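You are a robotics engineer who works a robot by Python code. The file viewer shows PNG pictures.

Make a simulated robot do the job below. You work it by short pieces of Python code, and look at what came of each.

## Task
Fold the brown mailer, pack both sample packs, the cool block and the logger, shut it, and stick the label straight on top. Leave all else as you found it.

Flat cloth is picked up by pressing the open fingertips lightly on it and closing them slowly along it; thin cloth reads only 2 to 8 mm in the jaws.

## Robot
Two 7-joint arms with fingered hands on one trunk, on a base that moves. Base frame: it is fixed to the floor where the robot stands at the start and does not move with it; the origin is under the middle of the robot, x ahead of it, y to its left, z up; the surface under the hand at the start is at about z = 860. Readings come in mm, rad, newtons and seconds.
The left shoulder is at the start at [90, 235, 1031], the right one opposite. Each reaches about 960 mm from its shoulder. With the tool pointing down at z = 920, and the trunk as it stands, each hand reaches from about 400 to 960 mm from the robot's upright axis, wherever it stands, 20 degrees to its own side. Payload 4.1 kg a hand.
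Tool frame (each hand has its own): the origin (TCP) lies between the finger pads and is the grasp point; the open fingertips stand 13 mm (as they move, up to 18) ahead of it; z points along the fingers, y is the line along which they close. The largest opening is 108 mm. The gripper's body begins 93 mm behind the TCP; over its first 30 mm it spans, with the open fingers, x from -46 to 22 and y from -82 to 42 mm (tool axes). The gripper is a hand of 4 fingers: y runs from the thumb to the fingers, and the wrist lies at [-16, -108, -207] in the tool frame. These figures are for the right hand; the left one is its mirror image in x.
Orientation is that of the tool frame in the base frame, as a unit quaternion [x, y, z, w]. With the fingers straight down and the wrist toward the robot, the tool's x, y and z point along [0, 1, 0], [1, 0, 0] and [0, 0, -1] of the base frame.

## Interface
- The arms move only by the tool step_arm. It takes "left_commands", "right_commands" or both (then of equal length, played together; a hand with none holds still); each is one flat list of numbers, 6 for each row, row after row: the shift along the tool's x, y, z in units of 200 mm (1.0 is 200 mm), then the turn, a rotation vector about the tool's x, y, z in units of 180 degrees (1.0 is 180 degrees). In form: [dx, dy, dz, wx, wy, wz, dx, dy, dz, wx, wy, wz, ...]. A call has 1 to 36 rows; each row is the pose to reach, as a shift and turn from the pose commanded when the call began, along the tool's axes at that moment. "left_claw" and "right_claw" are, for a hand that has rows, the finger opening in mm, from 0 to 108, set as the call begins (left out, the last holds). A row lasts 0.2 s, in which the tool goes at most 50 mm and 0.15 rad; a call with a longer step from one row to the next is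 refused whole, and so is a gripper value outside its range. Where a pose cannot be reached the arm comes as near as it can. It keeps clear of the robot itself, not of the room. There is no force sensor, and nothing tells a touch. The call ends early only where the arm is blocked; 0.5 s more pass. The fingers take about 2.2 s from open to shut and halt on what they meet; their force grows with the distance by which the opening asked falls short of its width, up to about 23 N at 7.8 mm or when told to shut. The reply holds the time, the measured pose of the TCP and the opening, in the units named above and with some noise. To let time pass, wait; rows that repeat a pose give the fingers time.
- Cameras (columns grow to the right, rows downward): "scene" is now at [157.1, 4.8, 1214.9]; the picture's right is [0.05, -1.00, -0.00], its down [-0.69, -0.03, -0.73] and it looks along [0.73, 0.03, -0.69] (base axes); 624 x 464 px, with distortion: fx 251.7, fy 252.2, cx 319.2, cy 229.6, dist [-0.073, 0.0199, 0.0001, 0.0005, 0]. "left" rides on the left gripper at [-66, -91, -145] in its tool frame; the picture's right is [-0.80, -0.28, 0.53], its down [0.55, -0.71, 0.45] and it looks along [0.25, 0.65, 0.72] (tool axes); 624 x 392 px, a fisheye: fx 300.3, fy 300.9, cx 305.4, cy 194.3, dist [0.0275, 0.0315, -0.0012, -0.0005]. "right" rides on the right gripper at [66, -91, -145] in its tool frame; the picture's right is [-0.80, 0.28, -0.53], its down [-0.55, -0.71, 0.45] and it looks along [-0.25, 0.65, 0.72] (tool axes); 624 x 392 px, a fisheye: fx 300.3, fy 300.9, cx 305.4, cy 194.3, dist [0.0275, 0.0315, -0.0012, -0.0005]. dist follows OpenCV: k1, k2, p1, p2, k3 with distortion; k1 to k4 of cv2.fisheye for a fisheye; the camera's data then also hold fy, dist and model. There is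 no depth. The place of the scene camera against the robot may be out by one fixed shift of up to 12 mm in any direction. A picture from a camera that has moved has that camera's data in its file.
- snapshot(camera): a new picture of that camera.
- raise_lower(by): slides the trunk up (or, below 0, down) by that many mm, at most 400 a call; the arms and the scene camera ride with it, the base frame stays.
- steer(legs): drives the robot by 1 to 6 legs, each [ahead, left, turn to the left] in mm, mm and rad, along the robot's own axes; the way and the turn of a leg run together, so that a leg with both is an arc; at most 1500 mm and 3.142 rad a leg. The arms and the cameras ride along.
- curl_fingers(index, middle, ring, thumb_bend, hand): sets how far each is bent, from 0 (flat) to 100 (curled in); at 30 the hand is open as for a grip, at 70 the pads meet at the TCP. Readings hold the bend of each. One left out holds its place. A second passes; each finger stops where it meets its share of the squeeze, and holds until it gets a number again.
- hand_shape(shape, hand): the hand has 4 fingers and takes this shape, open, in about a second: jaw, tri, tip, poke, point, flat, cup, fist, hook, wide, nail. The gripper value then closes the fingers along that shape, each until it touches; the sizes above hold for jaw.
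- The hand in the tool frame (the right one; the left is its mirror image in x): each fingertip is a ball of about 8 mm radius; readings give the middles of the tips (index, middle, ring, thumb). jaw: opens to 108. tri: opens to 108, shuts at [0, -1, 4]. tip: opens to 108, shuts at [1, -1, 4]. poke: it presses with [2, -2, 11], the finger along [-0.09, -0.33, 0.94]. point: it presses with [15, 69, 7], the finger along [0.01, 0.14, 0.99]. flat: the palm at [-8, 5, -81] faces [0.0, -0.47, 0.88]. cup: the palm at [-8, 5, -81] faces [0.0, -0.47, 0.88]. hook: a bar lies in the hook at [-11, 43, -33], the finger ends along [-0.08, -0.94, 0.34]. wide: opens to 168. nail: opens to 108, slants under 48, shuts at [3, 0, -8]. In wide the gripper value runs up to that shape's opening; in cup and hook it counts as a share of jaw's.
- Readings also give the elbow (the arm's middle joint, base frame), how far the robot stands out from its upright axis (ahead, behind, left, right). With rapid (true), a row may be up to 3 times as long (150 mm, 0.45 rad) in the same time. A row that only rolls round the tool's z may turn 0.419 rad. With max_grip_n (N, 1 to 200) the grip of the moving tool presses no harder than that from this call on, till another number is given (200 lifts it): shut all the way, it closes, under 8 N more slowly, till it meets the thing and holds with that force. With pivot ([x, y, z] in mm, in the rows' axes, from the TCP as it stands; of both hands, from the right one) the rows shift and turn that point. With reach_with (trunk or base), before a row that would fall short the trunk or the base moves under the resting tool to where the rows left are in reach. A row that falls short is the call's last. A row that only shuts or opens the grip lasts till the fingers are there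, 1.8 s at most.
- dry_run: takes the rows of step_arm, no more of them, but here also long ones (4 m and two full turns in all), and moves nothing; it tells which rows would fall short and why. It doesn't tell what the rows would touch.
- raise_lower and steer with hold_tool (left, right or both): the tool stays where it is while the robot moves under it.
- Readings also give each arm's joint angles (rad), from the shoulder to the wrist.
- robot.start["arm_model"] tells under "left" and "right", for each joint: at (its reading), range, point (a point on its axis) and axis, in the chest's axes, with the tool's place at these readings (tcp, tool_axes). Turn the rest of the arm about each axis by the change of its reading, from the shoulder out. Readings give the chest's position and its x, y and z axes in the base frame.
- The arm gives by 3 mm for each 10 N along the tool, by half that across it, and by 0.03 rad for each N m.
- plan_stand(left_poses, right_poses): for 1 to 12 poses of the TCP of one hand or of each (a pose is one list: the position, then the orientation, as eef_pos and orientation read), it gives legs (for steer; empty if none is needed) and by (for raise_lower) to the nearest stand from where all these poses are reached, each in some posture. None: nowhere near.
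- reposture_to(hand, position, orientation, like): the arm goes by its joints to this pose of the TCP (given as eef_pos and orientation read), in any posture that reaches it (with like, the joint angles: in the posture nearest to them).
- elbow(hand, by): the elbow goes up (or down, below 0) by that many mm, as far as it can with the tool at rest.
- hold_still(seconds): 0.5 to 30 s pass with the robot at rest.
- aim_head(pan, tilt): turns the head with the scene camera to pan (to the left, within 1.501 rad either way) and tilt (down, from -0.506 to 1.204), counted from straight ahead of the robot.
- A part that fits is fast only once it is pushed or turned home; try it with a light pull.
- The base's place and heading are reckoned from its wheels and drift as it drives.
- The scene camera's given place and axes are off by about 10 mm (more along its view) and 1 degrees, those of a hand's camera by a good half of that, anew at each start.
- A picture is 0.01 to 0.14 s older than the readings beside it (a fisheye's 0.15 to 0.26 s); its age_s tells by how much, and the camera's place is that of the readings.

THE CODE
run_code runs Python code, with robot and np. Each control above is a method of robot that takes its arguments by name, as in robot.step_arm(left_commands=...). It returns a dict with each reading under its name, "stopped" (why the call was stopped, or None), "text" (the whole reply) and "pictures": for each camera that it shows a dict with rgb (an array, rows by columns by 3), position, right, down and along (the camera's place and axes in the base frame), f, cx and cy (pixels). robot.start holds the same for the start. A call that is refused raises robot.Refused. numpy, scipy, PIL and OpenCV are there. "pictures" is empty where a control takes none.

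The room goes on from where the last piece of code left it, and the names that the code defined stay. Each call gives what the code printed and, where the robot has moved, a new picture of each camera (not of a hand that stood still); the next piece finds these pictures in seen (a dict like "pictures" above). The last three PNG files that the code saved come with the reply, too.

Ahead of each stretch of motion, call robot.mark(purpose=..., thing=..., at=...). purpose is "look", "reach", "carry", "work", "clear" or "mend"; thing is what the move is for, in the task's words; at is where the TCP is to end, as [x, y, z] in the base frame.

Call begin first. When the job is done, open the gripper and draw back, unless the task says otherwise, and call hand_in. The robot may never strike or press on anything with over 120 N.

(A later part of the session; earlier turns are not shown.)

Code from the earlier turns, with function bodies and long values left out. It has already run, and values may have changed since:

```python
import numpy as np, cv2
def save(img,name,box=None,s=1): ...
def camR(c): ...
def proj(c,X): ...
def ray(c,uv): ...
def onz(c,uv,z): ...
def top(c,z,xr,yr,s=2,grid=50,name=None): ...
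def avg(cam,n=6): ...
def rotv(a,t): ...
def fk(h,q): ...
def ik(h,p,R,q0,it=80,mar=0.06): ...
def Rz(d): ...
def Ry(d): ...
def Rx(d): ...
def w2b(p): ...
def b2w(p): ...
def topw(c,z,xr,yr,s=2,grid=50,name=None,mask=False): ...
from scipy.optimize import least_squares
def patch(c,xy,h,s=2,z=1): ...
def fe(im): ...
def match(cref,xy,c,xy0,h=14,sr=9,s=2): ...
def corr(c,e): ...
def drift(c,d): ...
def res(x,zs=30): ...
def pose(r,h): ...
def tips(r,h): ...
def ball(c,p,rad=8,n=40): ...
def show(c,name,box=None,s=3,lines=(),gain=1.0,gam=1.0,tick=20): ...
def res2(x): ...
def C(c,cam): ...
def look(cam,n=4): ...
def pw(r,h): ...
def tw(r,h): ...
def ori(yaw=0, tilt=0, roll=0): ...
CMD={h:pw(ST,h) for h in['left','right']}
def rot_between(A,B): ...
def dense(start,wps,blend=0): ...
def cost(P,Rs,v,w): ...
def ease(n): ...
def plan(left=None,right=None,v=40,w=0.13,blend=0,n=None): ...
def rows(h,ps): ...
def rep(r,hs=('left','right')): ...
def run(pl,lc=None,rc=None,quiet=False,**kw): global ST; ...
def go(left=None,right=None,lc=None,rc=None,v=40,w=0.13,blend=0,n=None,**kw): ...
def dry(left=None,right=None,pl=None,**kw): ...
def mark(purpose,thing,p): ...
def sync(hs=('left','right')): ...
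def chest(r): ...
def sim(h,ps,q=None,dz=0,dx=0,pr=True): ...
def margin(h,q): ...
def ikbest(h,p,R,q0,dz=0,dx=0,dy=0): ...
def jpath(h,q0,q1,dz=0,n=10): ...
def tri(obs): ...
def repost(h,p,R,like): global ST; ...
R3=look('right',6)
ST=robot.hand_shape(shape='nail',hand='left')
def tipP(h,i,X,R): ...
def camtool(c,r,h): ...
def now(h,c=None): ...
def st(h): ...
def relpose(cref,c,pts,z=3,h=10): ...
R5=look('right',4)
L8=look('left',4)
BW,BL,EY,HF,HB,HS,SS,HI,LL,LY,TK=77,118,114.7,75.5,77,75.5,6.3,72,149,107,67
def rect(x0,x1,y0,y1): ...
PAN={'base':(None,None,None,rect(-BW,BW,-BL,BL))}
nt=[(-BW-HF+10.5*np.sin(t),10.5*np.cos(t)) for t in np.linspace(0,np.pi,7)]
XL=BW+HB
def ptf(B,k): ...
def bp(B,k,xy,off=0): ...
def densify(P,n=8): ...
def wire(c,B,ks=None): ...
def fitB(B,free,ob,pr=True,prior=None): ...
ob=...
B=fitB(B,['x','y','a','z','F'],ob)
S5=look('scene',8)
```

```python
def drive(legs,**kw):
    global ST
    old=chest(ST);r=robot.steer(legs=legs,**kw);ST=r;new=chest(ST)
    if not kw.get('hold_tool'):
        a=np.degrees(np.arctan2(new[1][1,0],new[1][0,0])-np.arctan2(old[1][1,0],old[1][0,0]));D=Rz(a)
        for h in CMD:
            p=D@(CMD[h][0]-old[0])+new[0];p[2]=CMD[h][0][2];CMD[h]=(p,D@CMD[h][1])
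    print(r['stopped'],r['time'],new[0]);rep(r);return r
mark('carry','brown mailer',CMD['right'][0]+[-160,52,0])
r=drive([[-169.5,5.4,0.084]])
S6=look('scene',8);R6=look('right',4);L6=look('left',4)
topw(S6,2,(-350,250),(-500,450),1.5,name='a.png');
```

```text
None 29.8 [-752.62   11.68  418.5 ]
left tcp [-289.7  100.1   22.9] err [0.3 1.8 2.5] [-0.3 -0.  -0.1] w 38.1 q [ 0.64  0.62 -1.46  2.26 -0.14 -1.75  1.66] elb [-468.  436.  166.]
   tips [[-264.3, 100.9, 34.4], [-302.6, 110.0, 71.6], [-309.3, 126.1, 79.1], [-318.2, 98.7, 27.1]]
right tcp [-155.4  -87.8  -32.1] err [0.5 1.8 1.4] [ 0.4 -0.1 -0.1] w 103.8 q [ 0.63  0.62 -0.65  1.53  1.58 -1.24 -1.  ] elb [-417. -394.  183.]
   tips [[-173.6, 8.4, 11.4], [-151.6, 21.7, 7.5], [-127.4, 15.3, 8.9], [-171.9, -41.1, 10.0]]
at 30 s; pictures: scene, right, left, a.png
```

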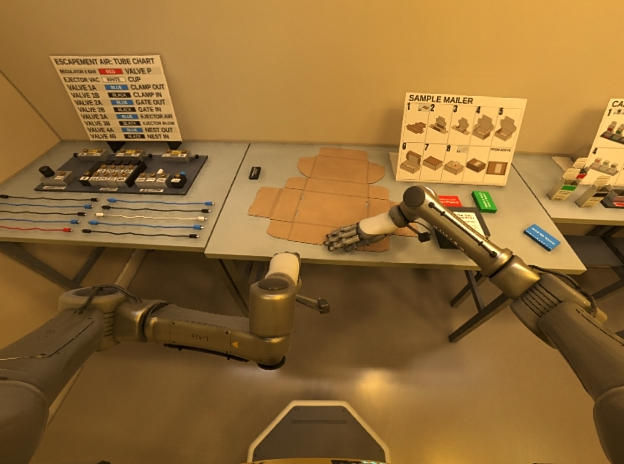

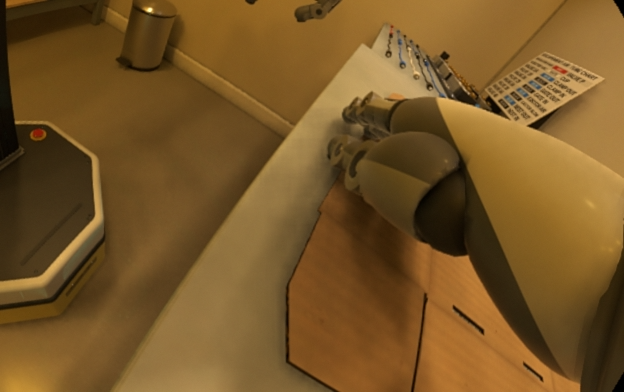

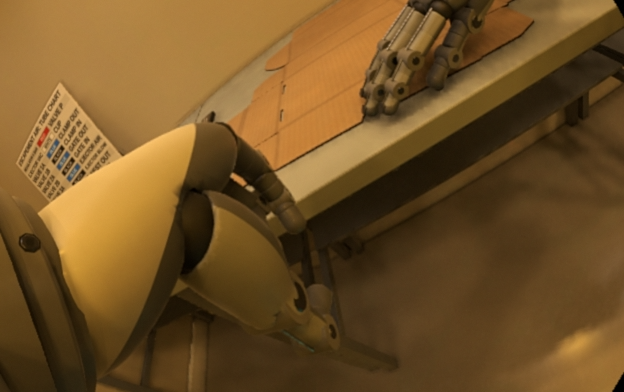

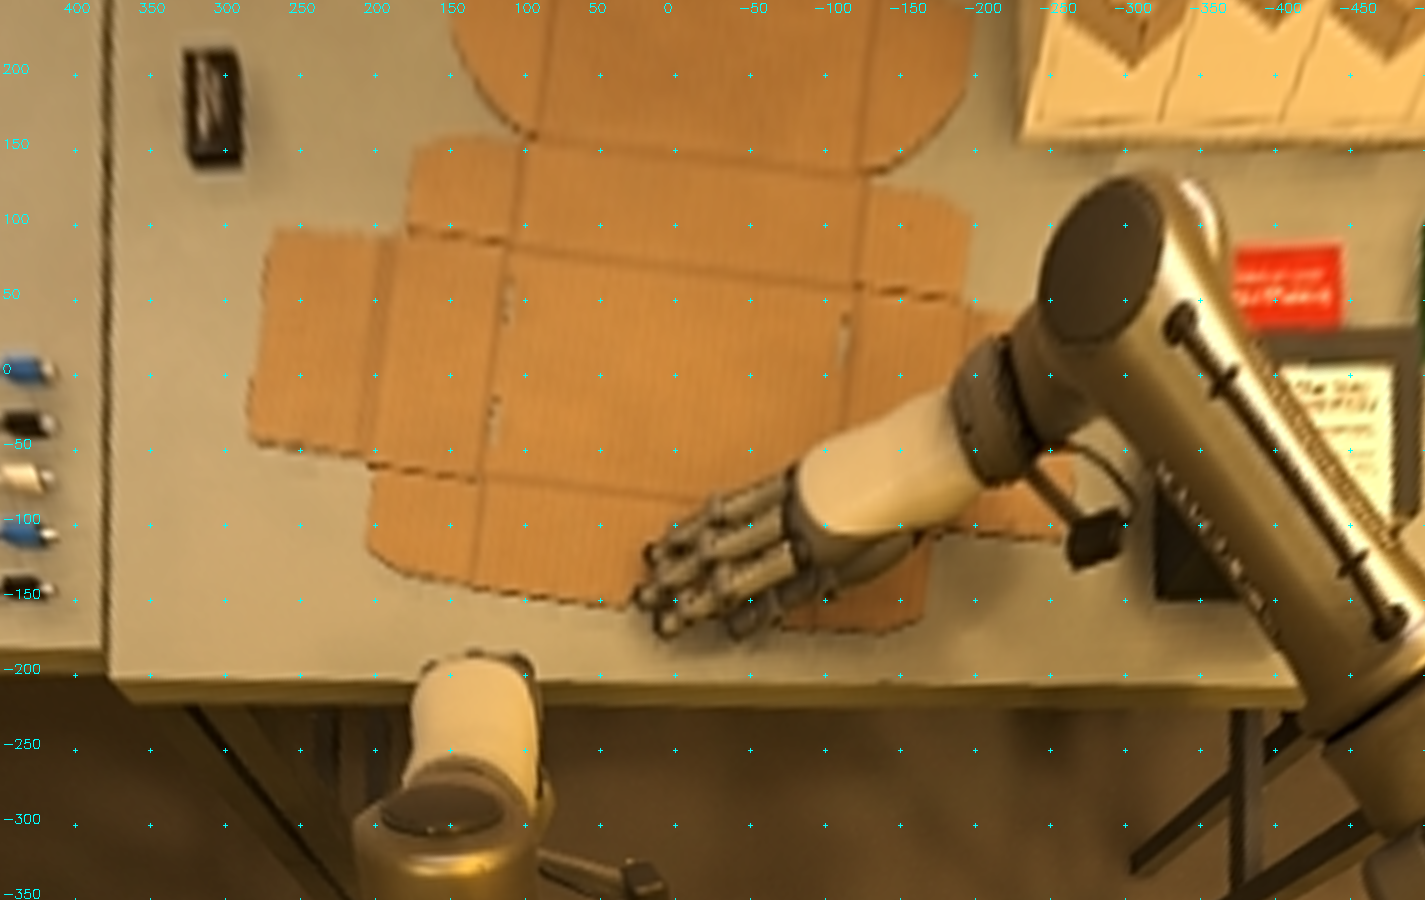

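```python
def px(c,xy,z=2): return proj(c,w2b([*xy,z]))[0]
ob=[(S6,'base',(-77,116),px(S6,(-71,128))),(S6,'base',(77,116),px(S6,(89,108))),(S6,'base',(77,-116),px(S6,(60,-122))),(S6,'Il',(-72,271.8),px(S6,(-43,285))),(S6,'Il',(72,271.8),px(S6,(97,266))),(S6,'Ir',(-72,-271.8),px(S6,(-110,-257)))]
B['F']=0;B['z']=1.8;B=fitB(B,['x','y','a'],ob)
show(R6,'a.png',None,2,wire(R6,B),gam=0.8);show(L6,'b.png',None,2,wire(L6,B),gam=0.8)
print(ST['right_fingertips'],ST['left_fingertips'])
hl=bp(B,'base',(74,235));hr=bp(B,'base',(74,-235));print(hl,hr)
RL=ori(-5,-4);RH=ori(80,0,0)
pl_=tipP('left',0,[hl[0]+16,hl[1],8],RL);pr=tipP('right',1,[hr[0]+22,hr[1],5],RH)
print(np.array(ST['right_fingertips'])@RH.T+pr,np.array(ST['left_fingertips'])@RL.T+pl_)
pl=plan(left=[(CMD['left'][0]+[60,30,25],ori(0,6)),(pl_+[-20,0,35],RL),(pl_+[0,0,15],RL)],right=[(CMD['right'][0]+[5,-5,35],ori(92,5)),(pr+[-15,0,35],RH),(pr+[0,0,15],RH)],blend=20)
dry(pl=pl);
```

```text
{'x': -5.6, 'y': 4.0, 'a': -6.9} res [-0.  -0.7 -0.6  0.7 -0.4  0.5  0.6  0.3  0.3 -0.3  0.1 -0.1]
[[11.9, 103.4, -25.3], [-11.5, 114.0, -21.1], [-34.8, 105.9, -25.5], [14.8, 54.4, -32.3]] [[-1.4, 27.0, -6.9], [10.7, -3.4, -50.1], [27.3, -7.3, -58.5], [1.0, -27.3, -9.1]]
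[ 96.03 228.41   1.8 ] [  39.6 -238.2    1.8]
[[  36.72 -244.57    9.2 ]
 [  61.6  -238.2     5.  ]
 [  83.14 -250.22    9.4 ]
 [  25.36 -292.32   16.2 ]] [[112.03 228.41   8.  ]
 [ 85.88 242.84  53.22]
 [ 84.03 259.66  61.87]
 [ 58.43 235.5   13.98]]
13 right hand would fall short: row 12, 13 (row 12: the arm is stretched; short by 23.0 mm and 0.017 rad; the last pose is in reach with the trunk moved by -150.0 mm; with reach_with the robot looks for a place from which the rows are in reach)
left fingertips at the last pose, as now bent (base frame): [[648.0, 573.0, 886.0], [619.0, 581.0, 931.0], [614.0, 598.0, 940.0], [594.0, 570.0, 892.0]]
right fingertips at the last pose, as now bent (base frame): [[659.0, 93.0, 885.0], [682.0, 103.0, 880.0], [706.0, 95.0, 885.0], [657.0, 44.0, 891.0]]
at 30 s; pictures: scene, a.png, b.png
```

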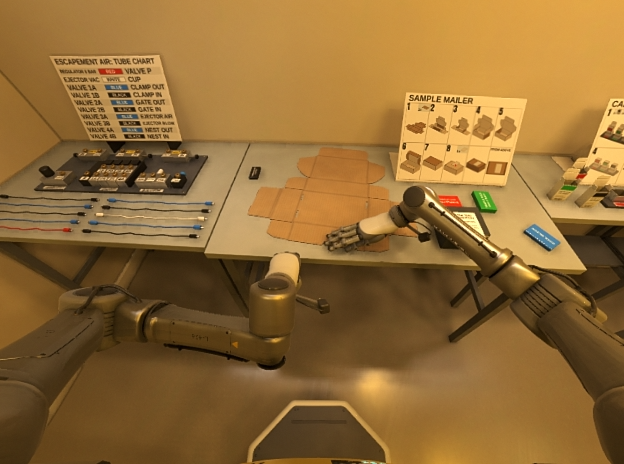

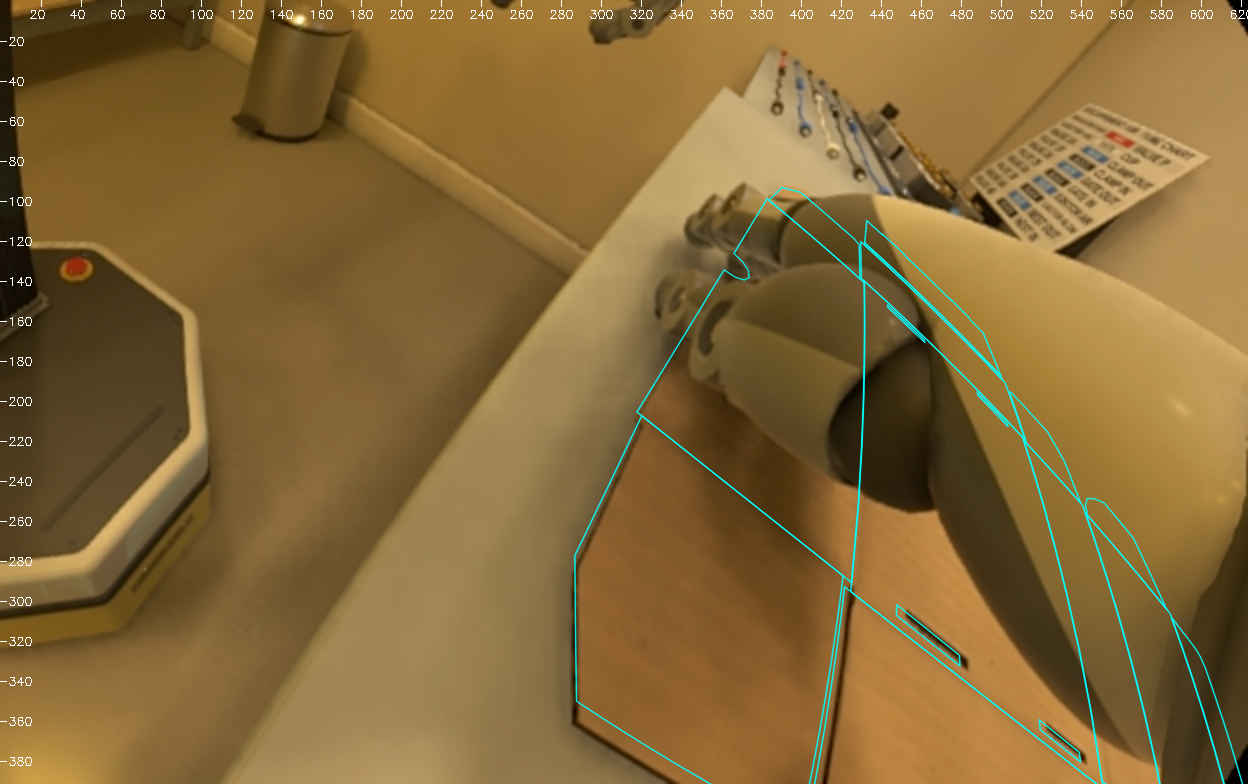

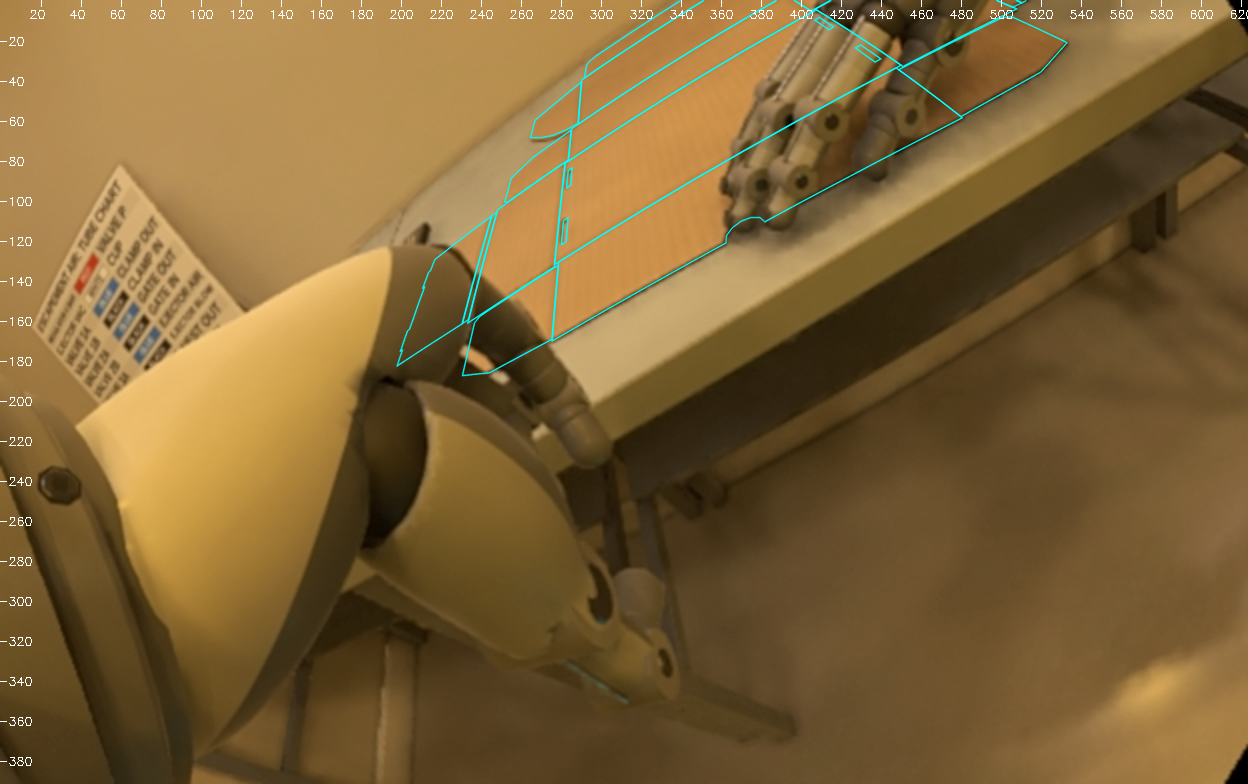

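```python
CMD['left']=(CMD['left'][0]+[-0.2,1.9,2.7],CMD['left'][1]);CMD['right']=(CMD['right'][0]+[-0.5,1.2,0],CMD['right'][1])
RL=ori(-3,-3);RH=ori(8,-5,0)
pl_=tipP('left',0,[hl[0]+14,hl[1],8.5],RL);pr=tipP('right',1,[hr[0]+22,hr[1],5],RH)
print(np.array(ST['right_fingertips'])@RH.T+pr,np.array(ST['left_fingertips'])@RL.T+pl_)
pl=plan(left=[(CMD['left'][0]+[60,30,25],ori(0,6)),(pl_+[-20,0,30],RL),(pl_+[0,0,14],RL),(pl_,RL)],right=[(CMD['right'][0]+[0,-3,30],ori(92,5)),(pr+[-15,0,35],RH),(pr+[0,0,15],RH),(pr,RH)],blend=12)
r=dry(pl=pl)
if 'every row' in r['text']:
    mark('mend','brown mailer',pl_)
    r=run(pl)
    R6=look('right',3);L6=look('left',3)
    show(R6,'a.png',None,2,wire(R6,B),gam=0.8);show(L6,'b.png',None,2,wire(L6,B),gam=0.8)
```

```text
[[  48.25 -216.44   10.11]
 [  61.6  -238.2     5.  ]
 [  57.24 -262.34   10.09]
 [   0.12 -220.28   21.35]] [[110.03 228.41   8.5 ]
 [ 82.6  241.96  53.23]
 [ 80.02 258.72  61.82]
 [ 56.12 233.63  13.54]]
15 every row is in reach
left fingertips at the last pose, as now bent (base frame): [[647.0, 571.0, 869.0], [617.0, 578.0, 913.0], [611.0, 595.0, 922.0], [592.0, 566.0, 873.0]]
right fingertips at the last pose, as now bent (base frame): [[667.0, 122.0, 871.0], [683.0, 103.0, 865.0], [684.0, 78.0, 871.0], [620.0, 109.0, 881.0]]
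t 33.5 rows 15
left tcp [ 83.5 230.6   3.1] err [ 0.7 -0.7  0.1] [-0.4 -0.1 -0.1] w 38.0 q [ 1.11  0.5  -1.23  0.93  0.9  -0.8   0.75] elb [-340.  360.  290.]
   tips [[110.7, 227.7, 8.7], [83.2, 241.6, 53.2], [80.7, 258.4, 61.7], [56.8, 233.1, 13.5]]
right tcp [ -52.4 -245.9   -5.8] err [ 1.9 -3.   0.3] [ 0.2 -0.2  0. ] w 103.8 q [ 0.51  0.63 -0.52  1.63  0.52 -1.25  0.55] elb [-454. -409.  160.]
   tips [[50.6, -218.2, 10.6], [64.3, -241.5, 6.6], [54.7, -266.1, 7.4], [1.3, -224.4, 18.6]]
at 33 s; pictures: scene, right, left, a.png, b.png
```

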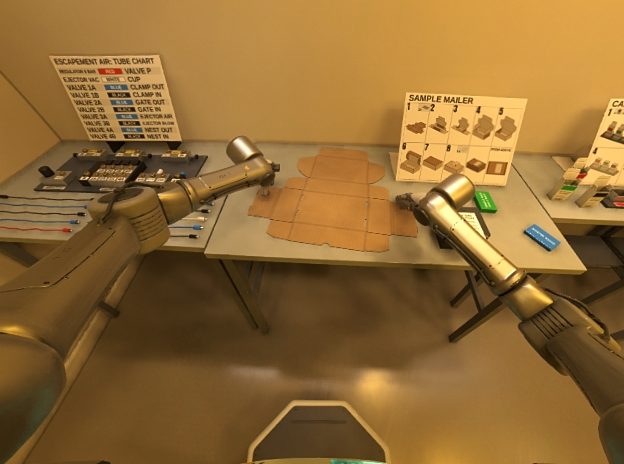

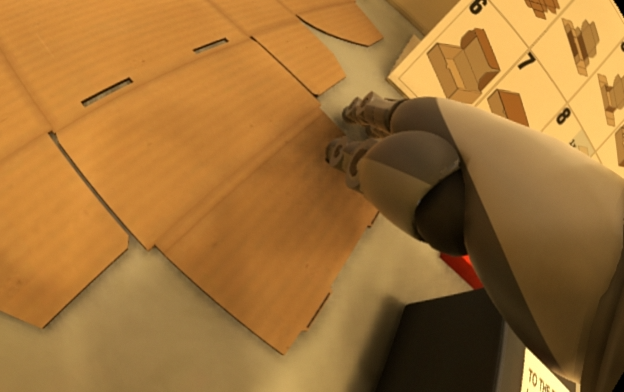

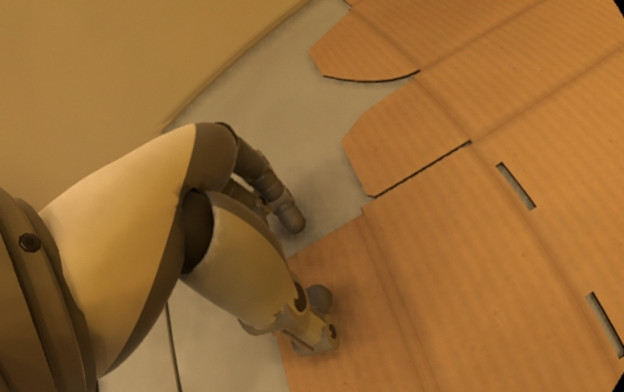

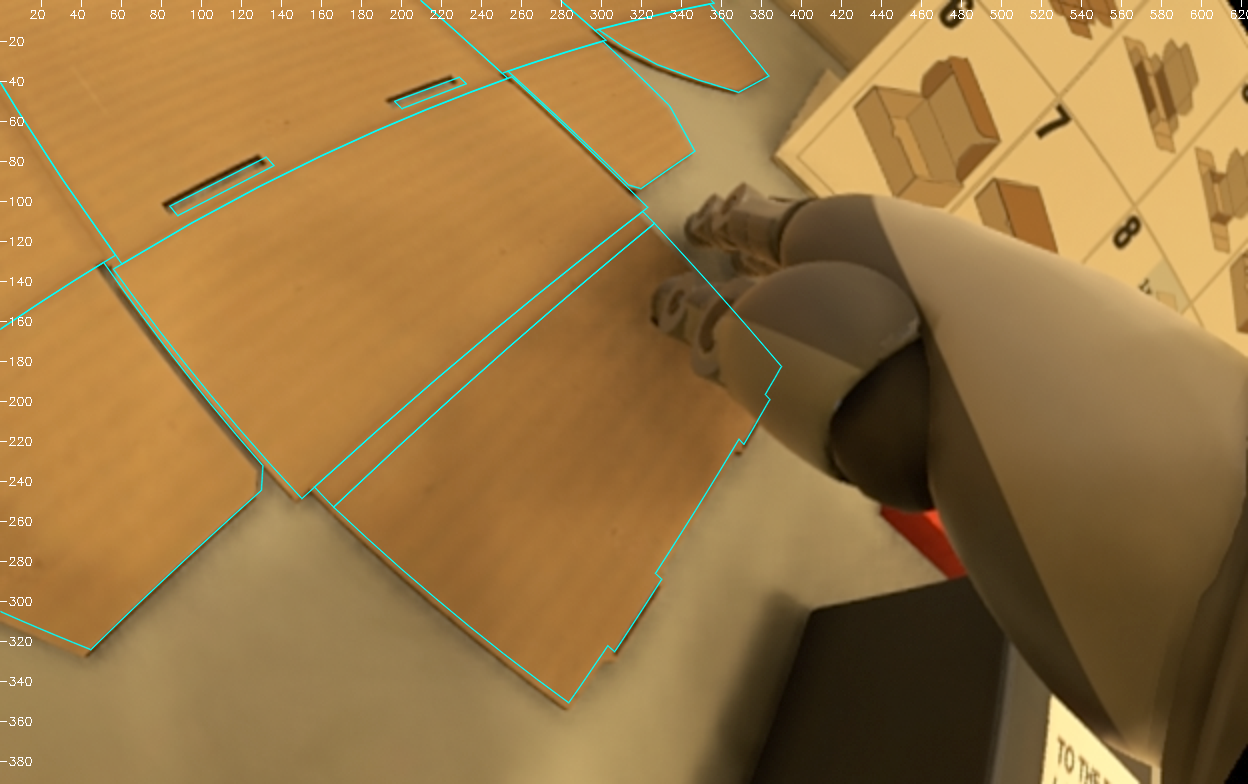

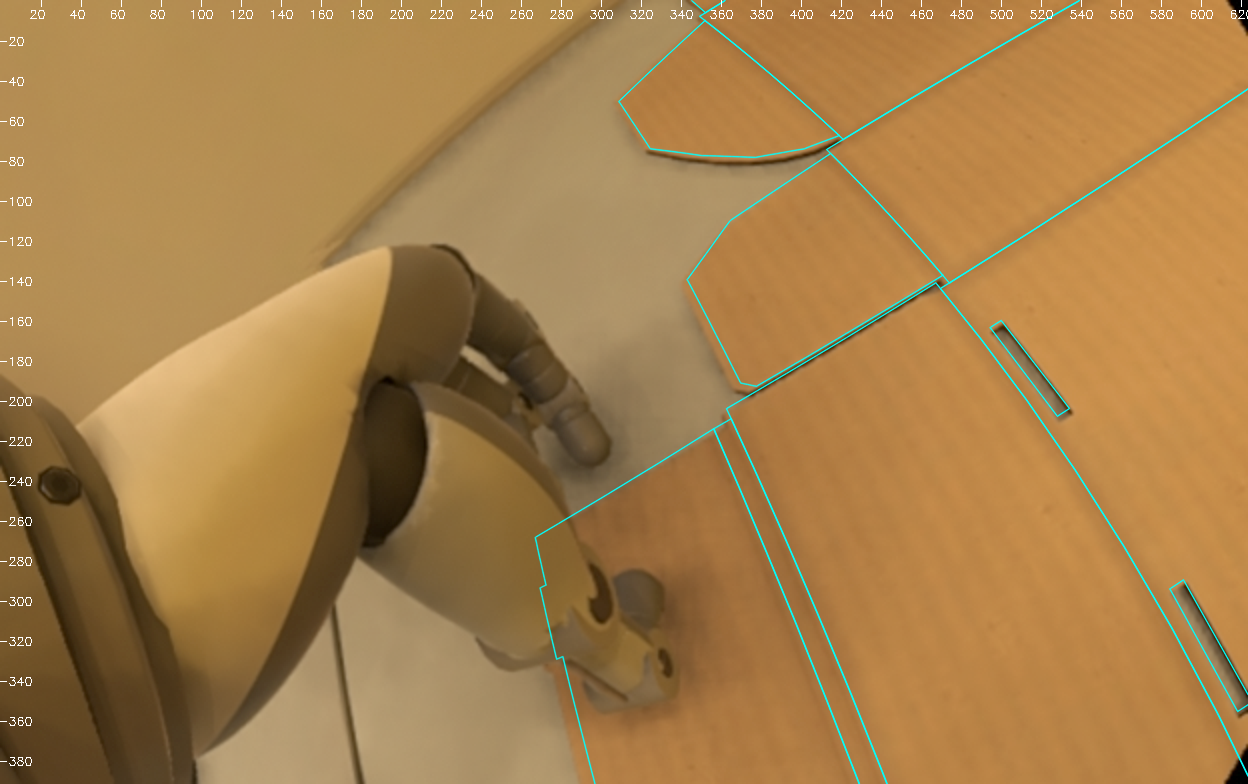

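```python
pL,pR=CMD['left'][0].copy(),CMD['right'][0].copy()
mark('carry','brown mailer',pL+[-191,38,-1.5])
r=go(left=[(pL+[-6,0,-1.5],RL),(pL+[-106,20,-1.5],RL)],right=[(pR+[-4,0,-1.5],RH),(pR+[-48,18,-1.5],RH)],v=16)
R6=look('right',3);L6=look('left',3)
B.update(x=-74,y=22,a=0)
show(R6,'a.png',None,2,wire(R6,B),gam=0.8);show(L6,'b.png',None,2,wire(L6,B),gam=0.8);
```

```text
t 35.7 rows 9
left tcp [-21.4 251.5   2. ] err [1.8 0.3 0.5] [-0.3 -0.5 -0.1] w 40.8 q [ 0.94  0.77 -1.23  1.51  0.66 -0.94  1.06] elb [-398.  470.  278.]
   tips [[7.3, 248.7, 9.7], [-22.0, 262.5, 52.2], [-24.6, 279.3, 60.6], [-50.6, 253.6, 12.8]]
right tcp [-101.9 -225.1   -5. ] err [ 0.4 -0.2  2.6] [ 0.3 -0.7  0. ] w 103.8 q [ 0.41  0.63 -0.53  1.81  0.44 -1.31  0.62] elb [-489. -415.  141.]
   tips [[1.0, -197.4, 12.5], [13.7, -221.5, 7.2], [10.5, -244.5, 13.8], [-48.3, -203.6, 20.0]]
at 36 s; pictures: scene, right, left, a.png, b.png
```

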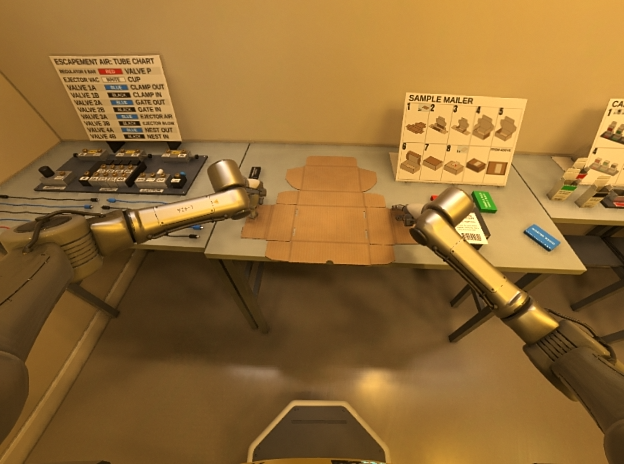

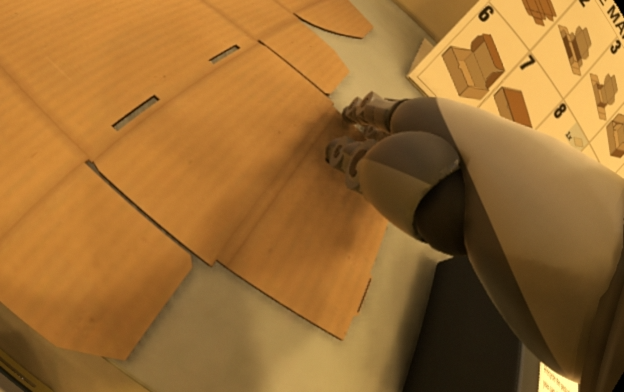

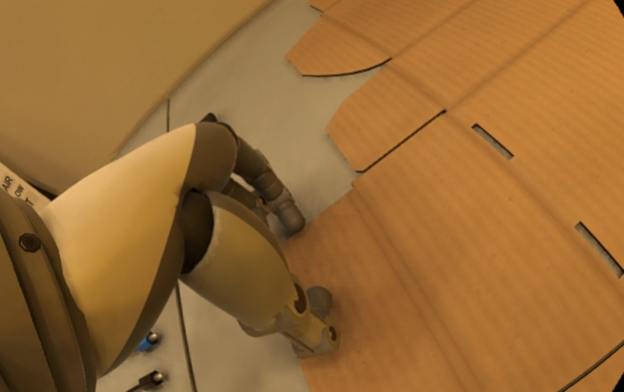

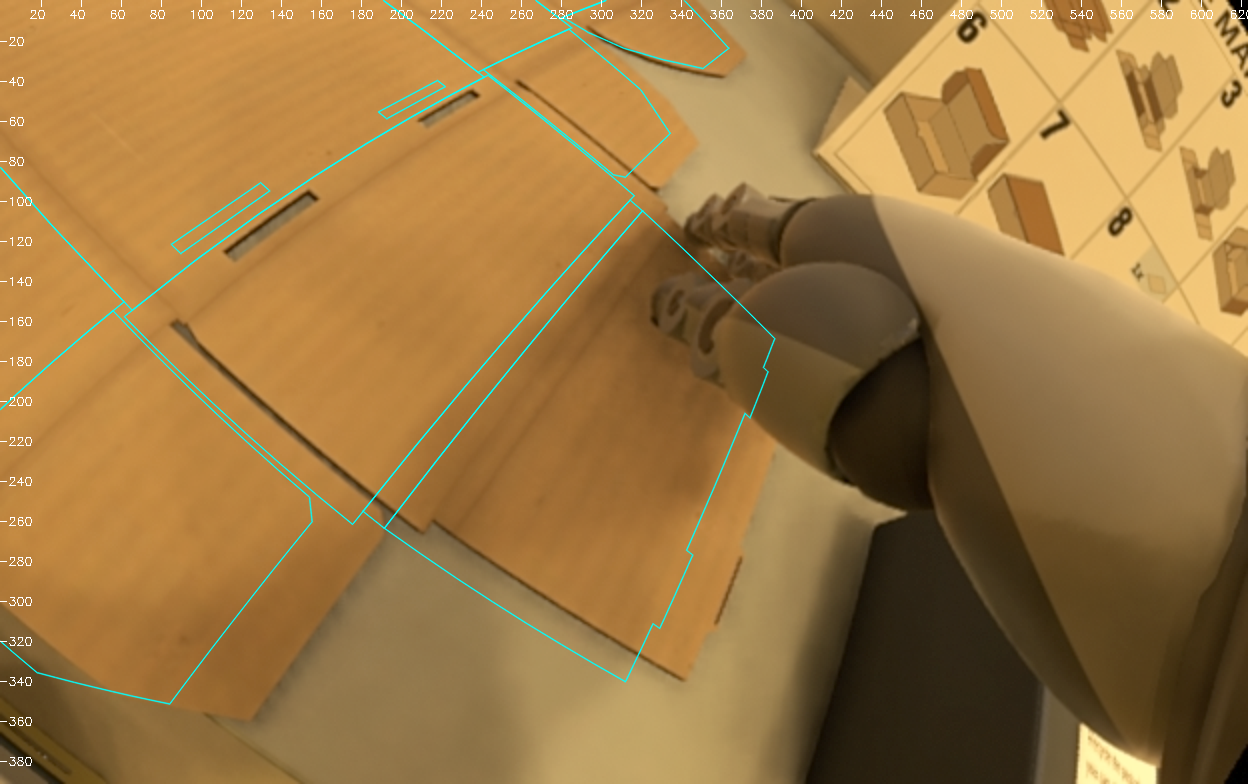

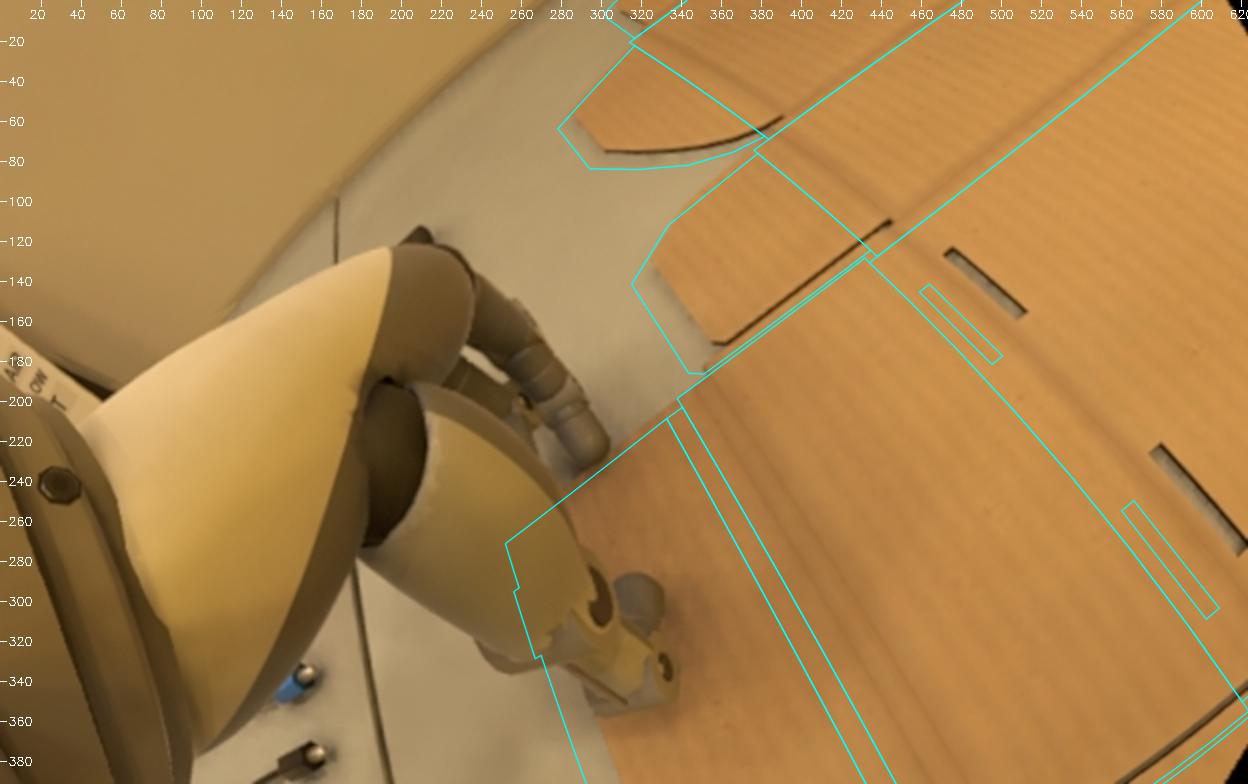

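```python
ob=[(L6,'base',(57.5,111.7),(473,125)),(L6,'base',(25.5,111.7),(510,157)),(L6,'base',(-25.5,111.7),(578,223)),(R6,'base',(-57.5,-111.7),(112.5,127)),(R6,'base',(-25.5,-111.7),(156,97)),(R6,'base',(25.5,-111.7),(210,61.5)),(R6,'base',(57.5,-111.7),(237,45.5))]
B=fitB(B,['x','y','a'],ob)
dl=-85-bp(B,'base',(74,240))[0];dr=-85-bp(B,'base',(74,-228))[0];print(dl,dr)
pL,pR=CMD['left'][0].copy(),CMD['right'][0].copy()
r=go(left=[(pL+[dl,8,0],RL)],right=[(pR+[dr,3,0],RH)],v=18)
R6=look('right',3);L6=look('left',3)
B.update(x=-159,y=B['y']+3,a=0)
show(R6,'a.png',None,2,wire(R6,B),gam=0.8);show(L6,'b.png',None,2,wire(L6,B),gam=0.8);
```

```text
{'x': -67.8, 'y': 9.1, 'a': 0.3} res [-2.   0.6 -1.9  1.8 -3.   3.8  1.1  4.2  0.   2.8  1.1  2.2  1.3  2.1]
-89.93657272732476 -92.45164956384127
t 37.5 rows 7
left tcp [-113.   259.     2.5] err [ 0.2 -0.3  1. ] [-0.3 -0.5 -0.1] w 40.4 q [ 0.8   0.92 -1.22  1.84  0.51 -1.04  1.21] elb [-451.  516.  275.]
   tips [[-84.3, 256.2, 10.2], [-113.6, 269.9, 52.7], [-116.2, 286.7, 61.1], [-140.0, 261.6, 12.3]]
right tcp [-195.3 -223.3   -6. ] err [-0.6 -1.4  1.6] [ 0.4 -0.3 -0.1] w 103.8 q [ 0.21  0.67 -0.53  2.09  0.35 -1.4   0.7 ] elb [-558. -438.  124.]
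   tips [[-92.3, -196.0, 10.8], [-78.8, -219.0, 6.0], [-83.5, -243.3, 11.1], [-141.5, -202.0, 18.6]]
at 37 s; pictures: scene, right, left, a.png, b.png
```

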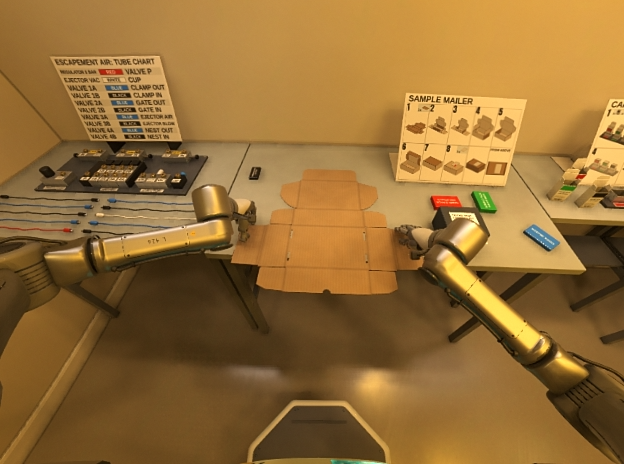

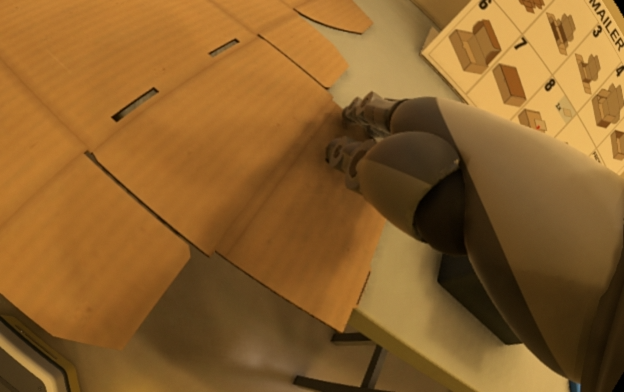

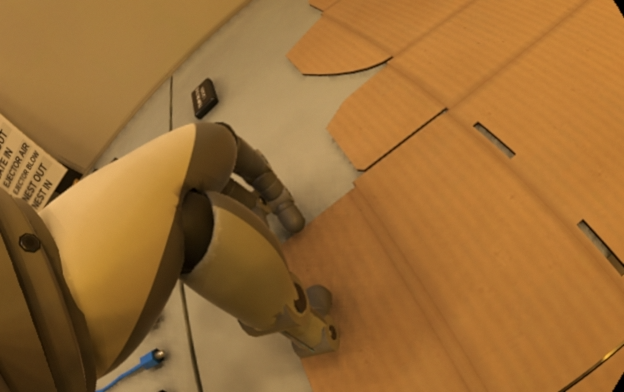

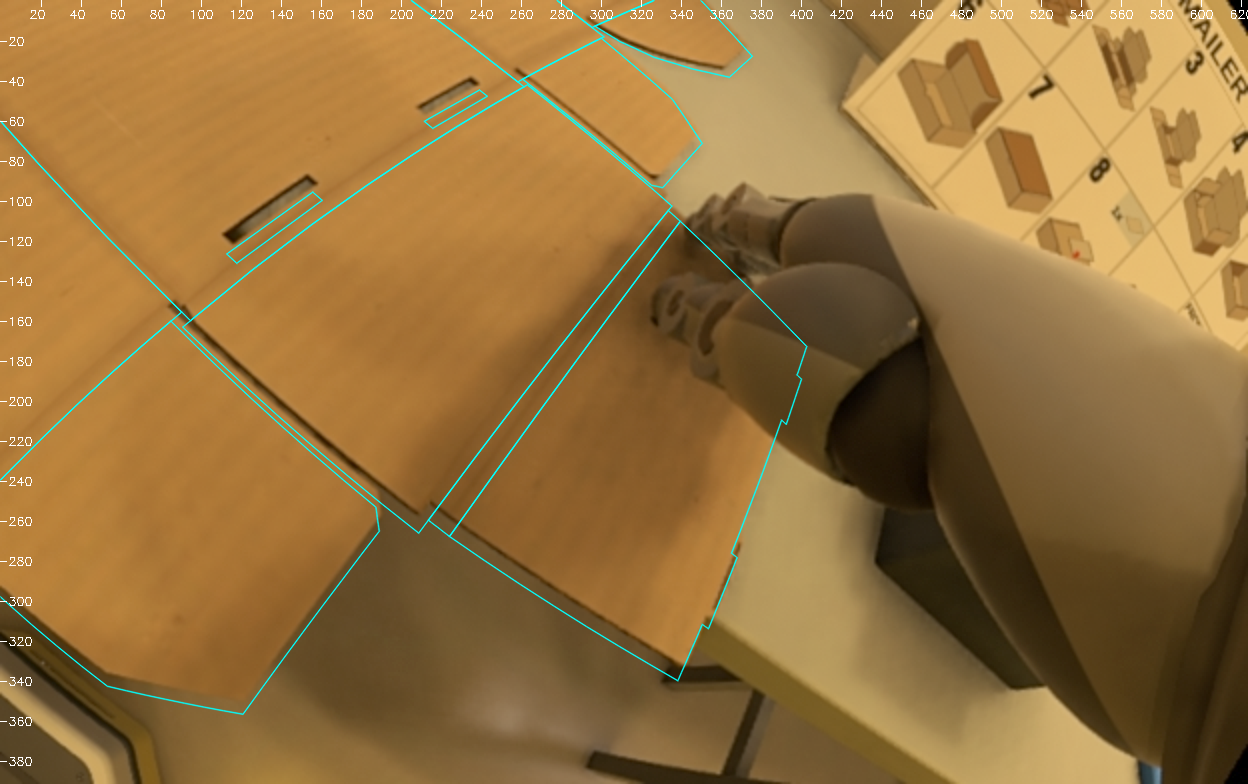

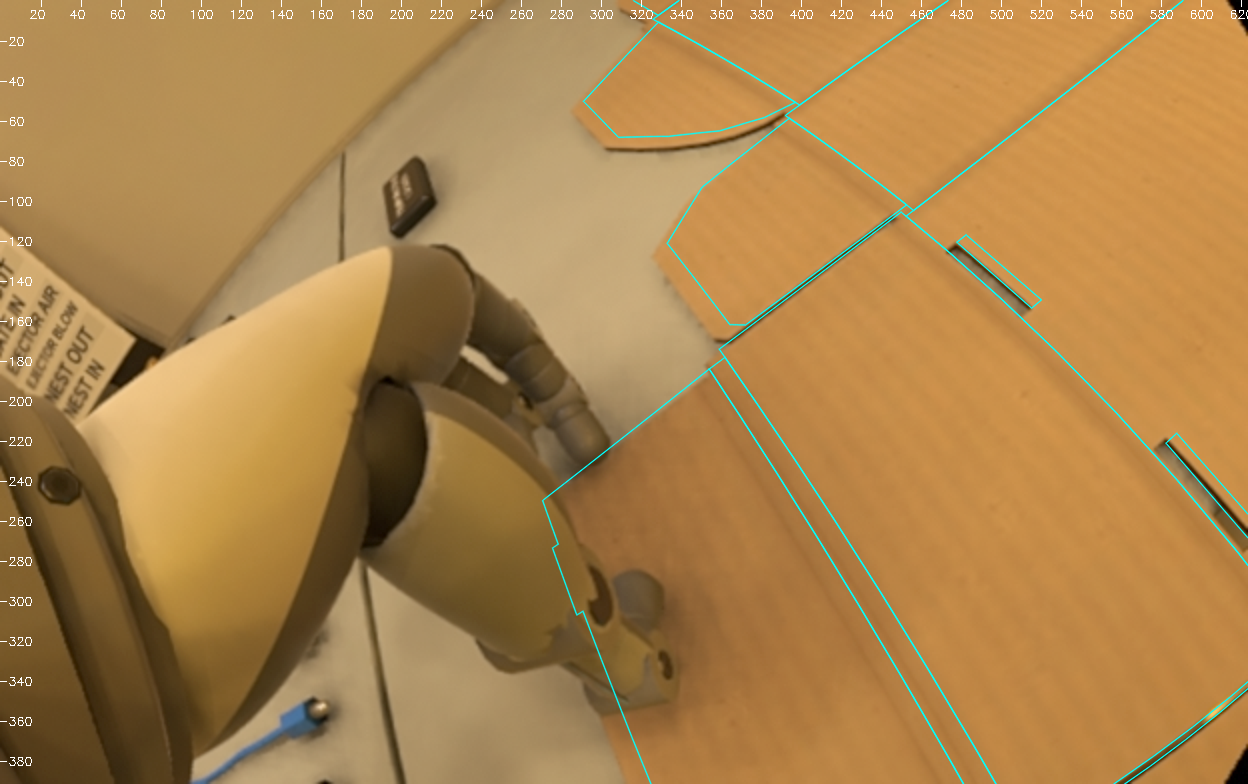

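```python
ob=[(L6,'base',(57.5,111.7),(475,123.5)),(L6,'base',(25.5,111.7),(512,155)),(L6,'base',(-25.5,111.7),(580,221)),(R6,'base',(-57.5,-111.7),(113,119)),(R6,'base',(-25.5,-111.7),(155,89)),(R6,'base',(25.5,-111.7),(210,54)),(R6,'base',(57.5,-111.7),(237,39.5)),(R6,'Ir',(-72,-271.8),(340,332))]
B=fitB(B,['x','y','a'],ob)
print('table edge',b2w(onz(R6,[(357,308),(420,355)],860)))
def bx(p): return Rz(B['a'])@np.array(p,float)+[B['x'],B['y'],0]
FLAT=np.array([[11.9,103.4,-25.3],[-11.0,114.0,-21.1],[-35.0,104.6,-25.5],[14.8,54.4,-32.3]])
for yw,tl,rl in((15,10,0),(15,10,4),(15,12,4),(15,12,-4)):
    R=ori(yw,tl,rl);T=FLAT@R.T;print(yw,tl,rl,(T-T[1]).round(1).tolist())
IDX=np.array([-1.4,27,-6.9])
for tl in(-10,-15):
    RL=ori(-10,tl);p=bx([302,132,9])-RL@IDX
    dry(left=[(CMD['left'][0]+[20,0,40],CMD['left'][1]),(p+[0,0,30],RL),(p,RL)])
```

```text
{'x': -158.0, 'y': 16.8, 'a': 0.5} res [-0.9 -0.4 -0.3  1.1 -0.6  2.7  0.2  2.2  0.7  1.8  0.7  2.1  1.   1.2 -3.8 -1.4]
table edge [[-207.83 -263.89    0.  ]
 [-209.66 -326.09    0.  ]]
15 10 0 [[-16.7, 19.2, 2.3], [0.0, 0.0, 0.0], [-3.5, -25.8, 2.7], [-65.3, 9.2, 0.7]]
15 10 4 [[-16.9, 18.8, 3.9], [0.0, 0.0, 0.0], [-3.1, -25.9, 1.0], [-65.3, 8.3, 2.4]]
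15 12 4 [[-17.0, 18.8, 3.5], [0.0, 0.0, 0.0], [-3.2, -25.9, 0.7], [-65.4, 8.3, 0.3]]
15 12 -4 [[-16.5, 19.5, 0.3], [0.0, 0.0, 0.0], [-4.0, -25.5, 4.0], [-65.1, 10.0, -3.2]]
10 left hand would fall short: row 8, 9, 10 (row 8: the arm is stretched; short by 9.0 mm and 0.0 rad; the last pose is in reach with the trunk moved by -150.0 mm; with reach_with the robot looks for a place from which the rows are in reach)
left fingertips at the last pose, as now bent (base frame): [[694.0, 501.0, 870.0], [670.0, 512.0, 917.0], [667.0, 529.0, 927.0], [639.0, 503.0, 881.0]]
10 left hand would fall short: row 8, 9, 10 (row 8: the arm is stretched; short by 23.0 mm and 0.017 rad; no clear posture reaches the last pose from here; it does with the base 100.0 mm ahead and 0.0 to the left and the trunk moved by -150.0; with reach_with the robot looks for a place from which the rows are in reach)
left fingertips at the last pose, as now bent (base frame): [[694.0, 501.0, 870.0], [674.0, 512.0, 919.0], [672.0, 529.0, 929.0], [640.0, 503.0, 886.0]]
at 37 s; pictures: scene
```

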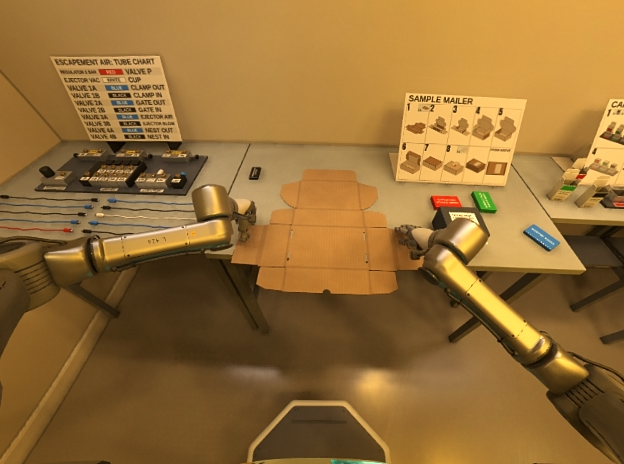

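```python
RH=ori(15,11,2);phold=bx([-6,-45,9])-RH@FLAT[1]
for dz in(0,-60,-100,-140):
    o=[]
    for yw,tl in((-10,-12),(0,-12),(-10,-15)):
        RL=ori(yw,tl);p=bx([302,132,9])-RL@IDX;b=ikbest('left',p,RL,ST['left_joint angles'],dz);o.append((b[0],None if b[1] is None else round(b[1][3],2)))
    b=ikbest('right',phold,RH,ST['right_joint angles'],dz);b2=ikbest('right',bx([-6,-45,9])-ori(15,23,2)@FLAT[1],ori(15,23,2),ST['right_joint angles'],dz)
    b3=ikbest('left',bx([-60,132,165]),ori(-10,0),ST['left_joint angles'],dz)
    print(dz,o,b,b2,b3[0])
```

```text
0 [(-1, None), (-1, None), (-1, None)] (0.4, array([ 0.06,  0.38, -0.85,  2.1 , -0.25, -1.2 ,  0.8 ])) (0.5, array([-0.09,  0.32, -0.78,  1.96, -0.52, -0.82,  0.85])) 0.1
-60 [(-1, None), (-1, None), (-1, None)] (0.3, array([-0.1 , -0.1 , -0.52,  2.21, -0.27, -1.34,  0.16])) (0.3, array([-0.02,  0.36, -0.82,  2.13, -0.44, -1.02,  0.82])) 0.1
-100 [(-1, None), (-1, None), (-1, None)] (0.2, array([ 0.07,  0.15, -0.67,  2.31, -0.21, -1.51,  0.48])) (0.2, array([ 0.05,  0.38, -0.84,  2.23, -0.39, -1.16,  0.81])) 0.1
-140 [(-1, None), (-1, None), (-1, None)] (0.1, array([ 0.3 ,  0.42, -0.85,  2.41, -0.08, -1.65,  0.84])) (0.2, array([-0.13, -0.1 , -0.55,  2.31, -0.32, -1.21,  0.15])) 0.1
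at 37 s; pictures: none, as the robot has not moved
```

```python
RH=ori(15,11,2);phold=bx([-6,-45,8.5])-RH@FLAT[1]
RL=ori(-5,3);ph=bx([285,136,62])
pl=plan(left=[(CMD['left'][0]+[12,0,30],CMD['left'][1]),(ph,RL)],right=[(CMD['right'][0]+[2,0,24],CMD['right'][1]),(phold+[0,-10,22],RH),(phold,RH)],blend=14)
r=dry(pl=pl)
if 'every row' in r['text']:
    mark('reach','lid and back wall of the brown mailer',ph)
    r=run(pl)
    ST=robot.hand_shape(shape='hook',hand='left');print(ST['left_fingertips'],ST['left_bend'],ST['left_gripper_width']);rep(ST)
```

```text
9 every row is in reach
left fingertips at the last pose, as now bent (base frame): [[703.0, 503.0, 932.0], [668.0, 511.0, 972.0], [662.0, 528.0, 981.0], [647.0, 500.0, 930.0]]
right fingertips at the last pose, as now bent (base frame): [[404.0, 285.0, 874.0], [425.0, 267.0, 871.0], [427.0, 242.0, 872.0], [359.0, 264.0, 868.0]]
t 39.8 rows 9
left tcp [127.7 153.4  62.3] err [ 1.9 -2.   0.3] [-0.1 -0.2 -0.1] w 41.0 q [ 1.23  0.35 -1.24  0.78  0.88 -0.77  0.76] elb [-316.  293.  316.]
   tips [[155.3, 149.6, 72.9], [122.5, 164.6, 112.1], [119.6, 181.6, 120.3], [98.6, 157.5, 69.6]]
right tcp [-270.9  -43.9  -32.1] err [-0.1  1.   1.5] [ 0.8 -0.3 -0.1] w 103.8 q [ 0.06  0.39 -0.86  2.12 -0.27 -1.19  0.82] elb [-626. -348.   56.]
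   tips [[-180.3, -7.7, 13.9], [-164.2, -28.8, 11.5], [-165.7, -53.6, 12.9], [-227.5, -18.4, 12.7]]
[[-9.8, 52.2, -12.6], [10.9, 40.1, -10.7], [30.7, 35.8, -14.6], [-12.2, 45.0, -22.6]] [42.0, 51.0, 54.0, 77.0] 39.8
left tcp [127.8 153.8  61.8] err [ 2.  -1.7 -0.2] [-0.1 -0.2  0.1] w 39.8 q [ 1.23  0.35 -1.24  0.78  0.88 -0.77  0.76] elb [-317.  296.  319.]
   tips [[178.1, 139.6, 77.3], [168.0, 161.2, 74.7], [165.2, 181.4, 78.3], [170.2, 137.9, 86.9]]
right tcp [-269.3  -43.8  -31.3] err [1.6 1.1 2.3] [ 0.9 -0.6 -0. ] w 103.8 q [ 0.05  0.39 -0.86  2.12 -0.27 -1.19  0.82] elb [-626. -348.   56.]
   tips [[-178.9, -7.6, 15.2], [-162.8, -28.6, 12.8], [-164.2, -53.4, 14.2], [-226.4, -18.7, 12.6]]
at 41 s; pictures: scene, right, left
```

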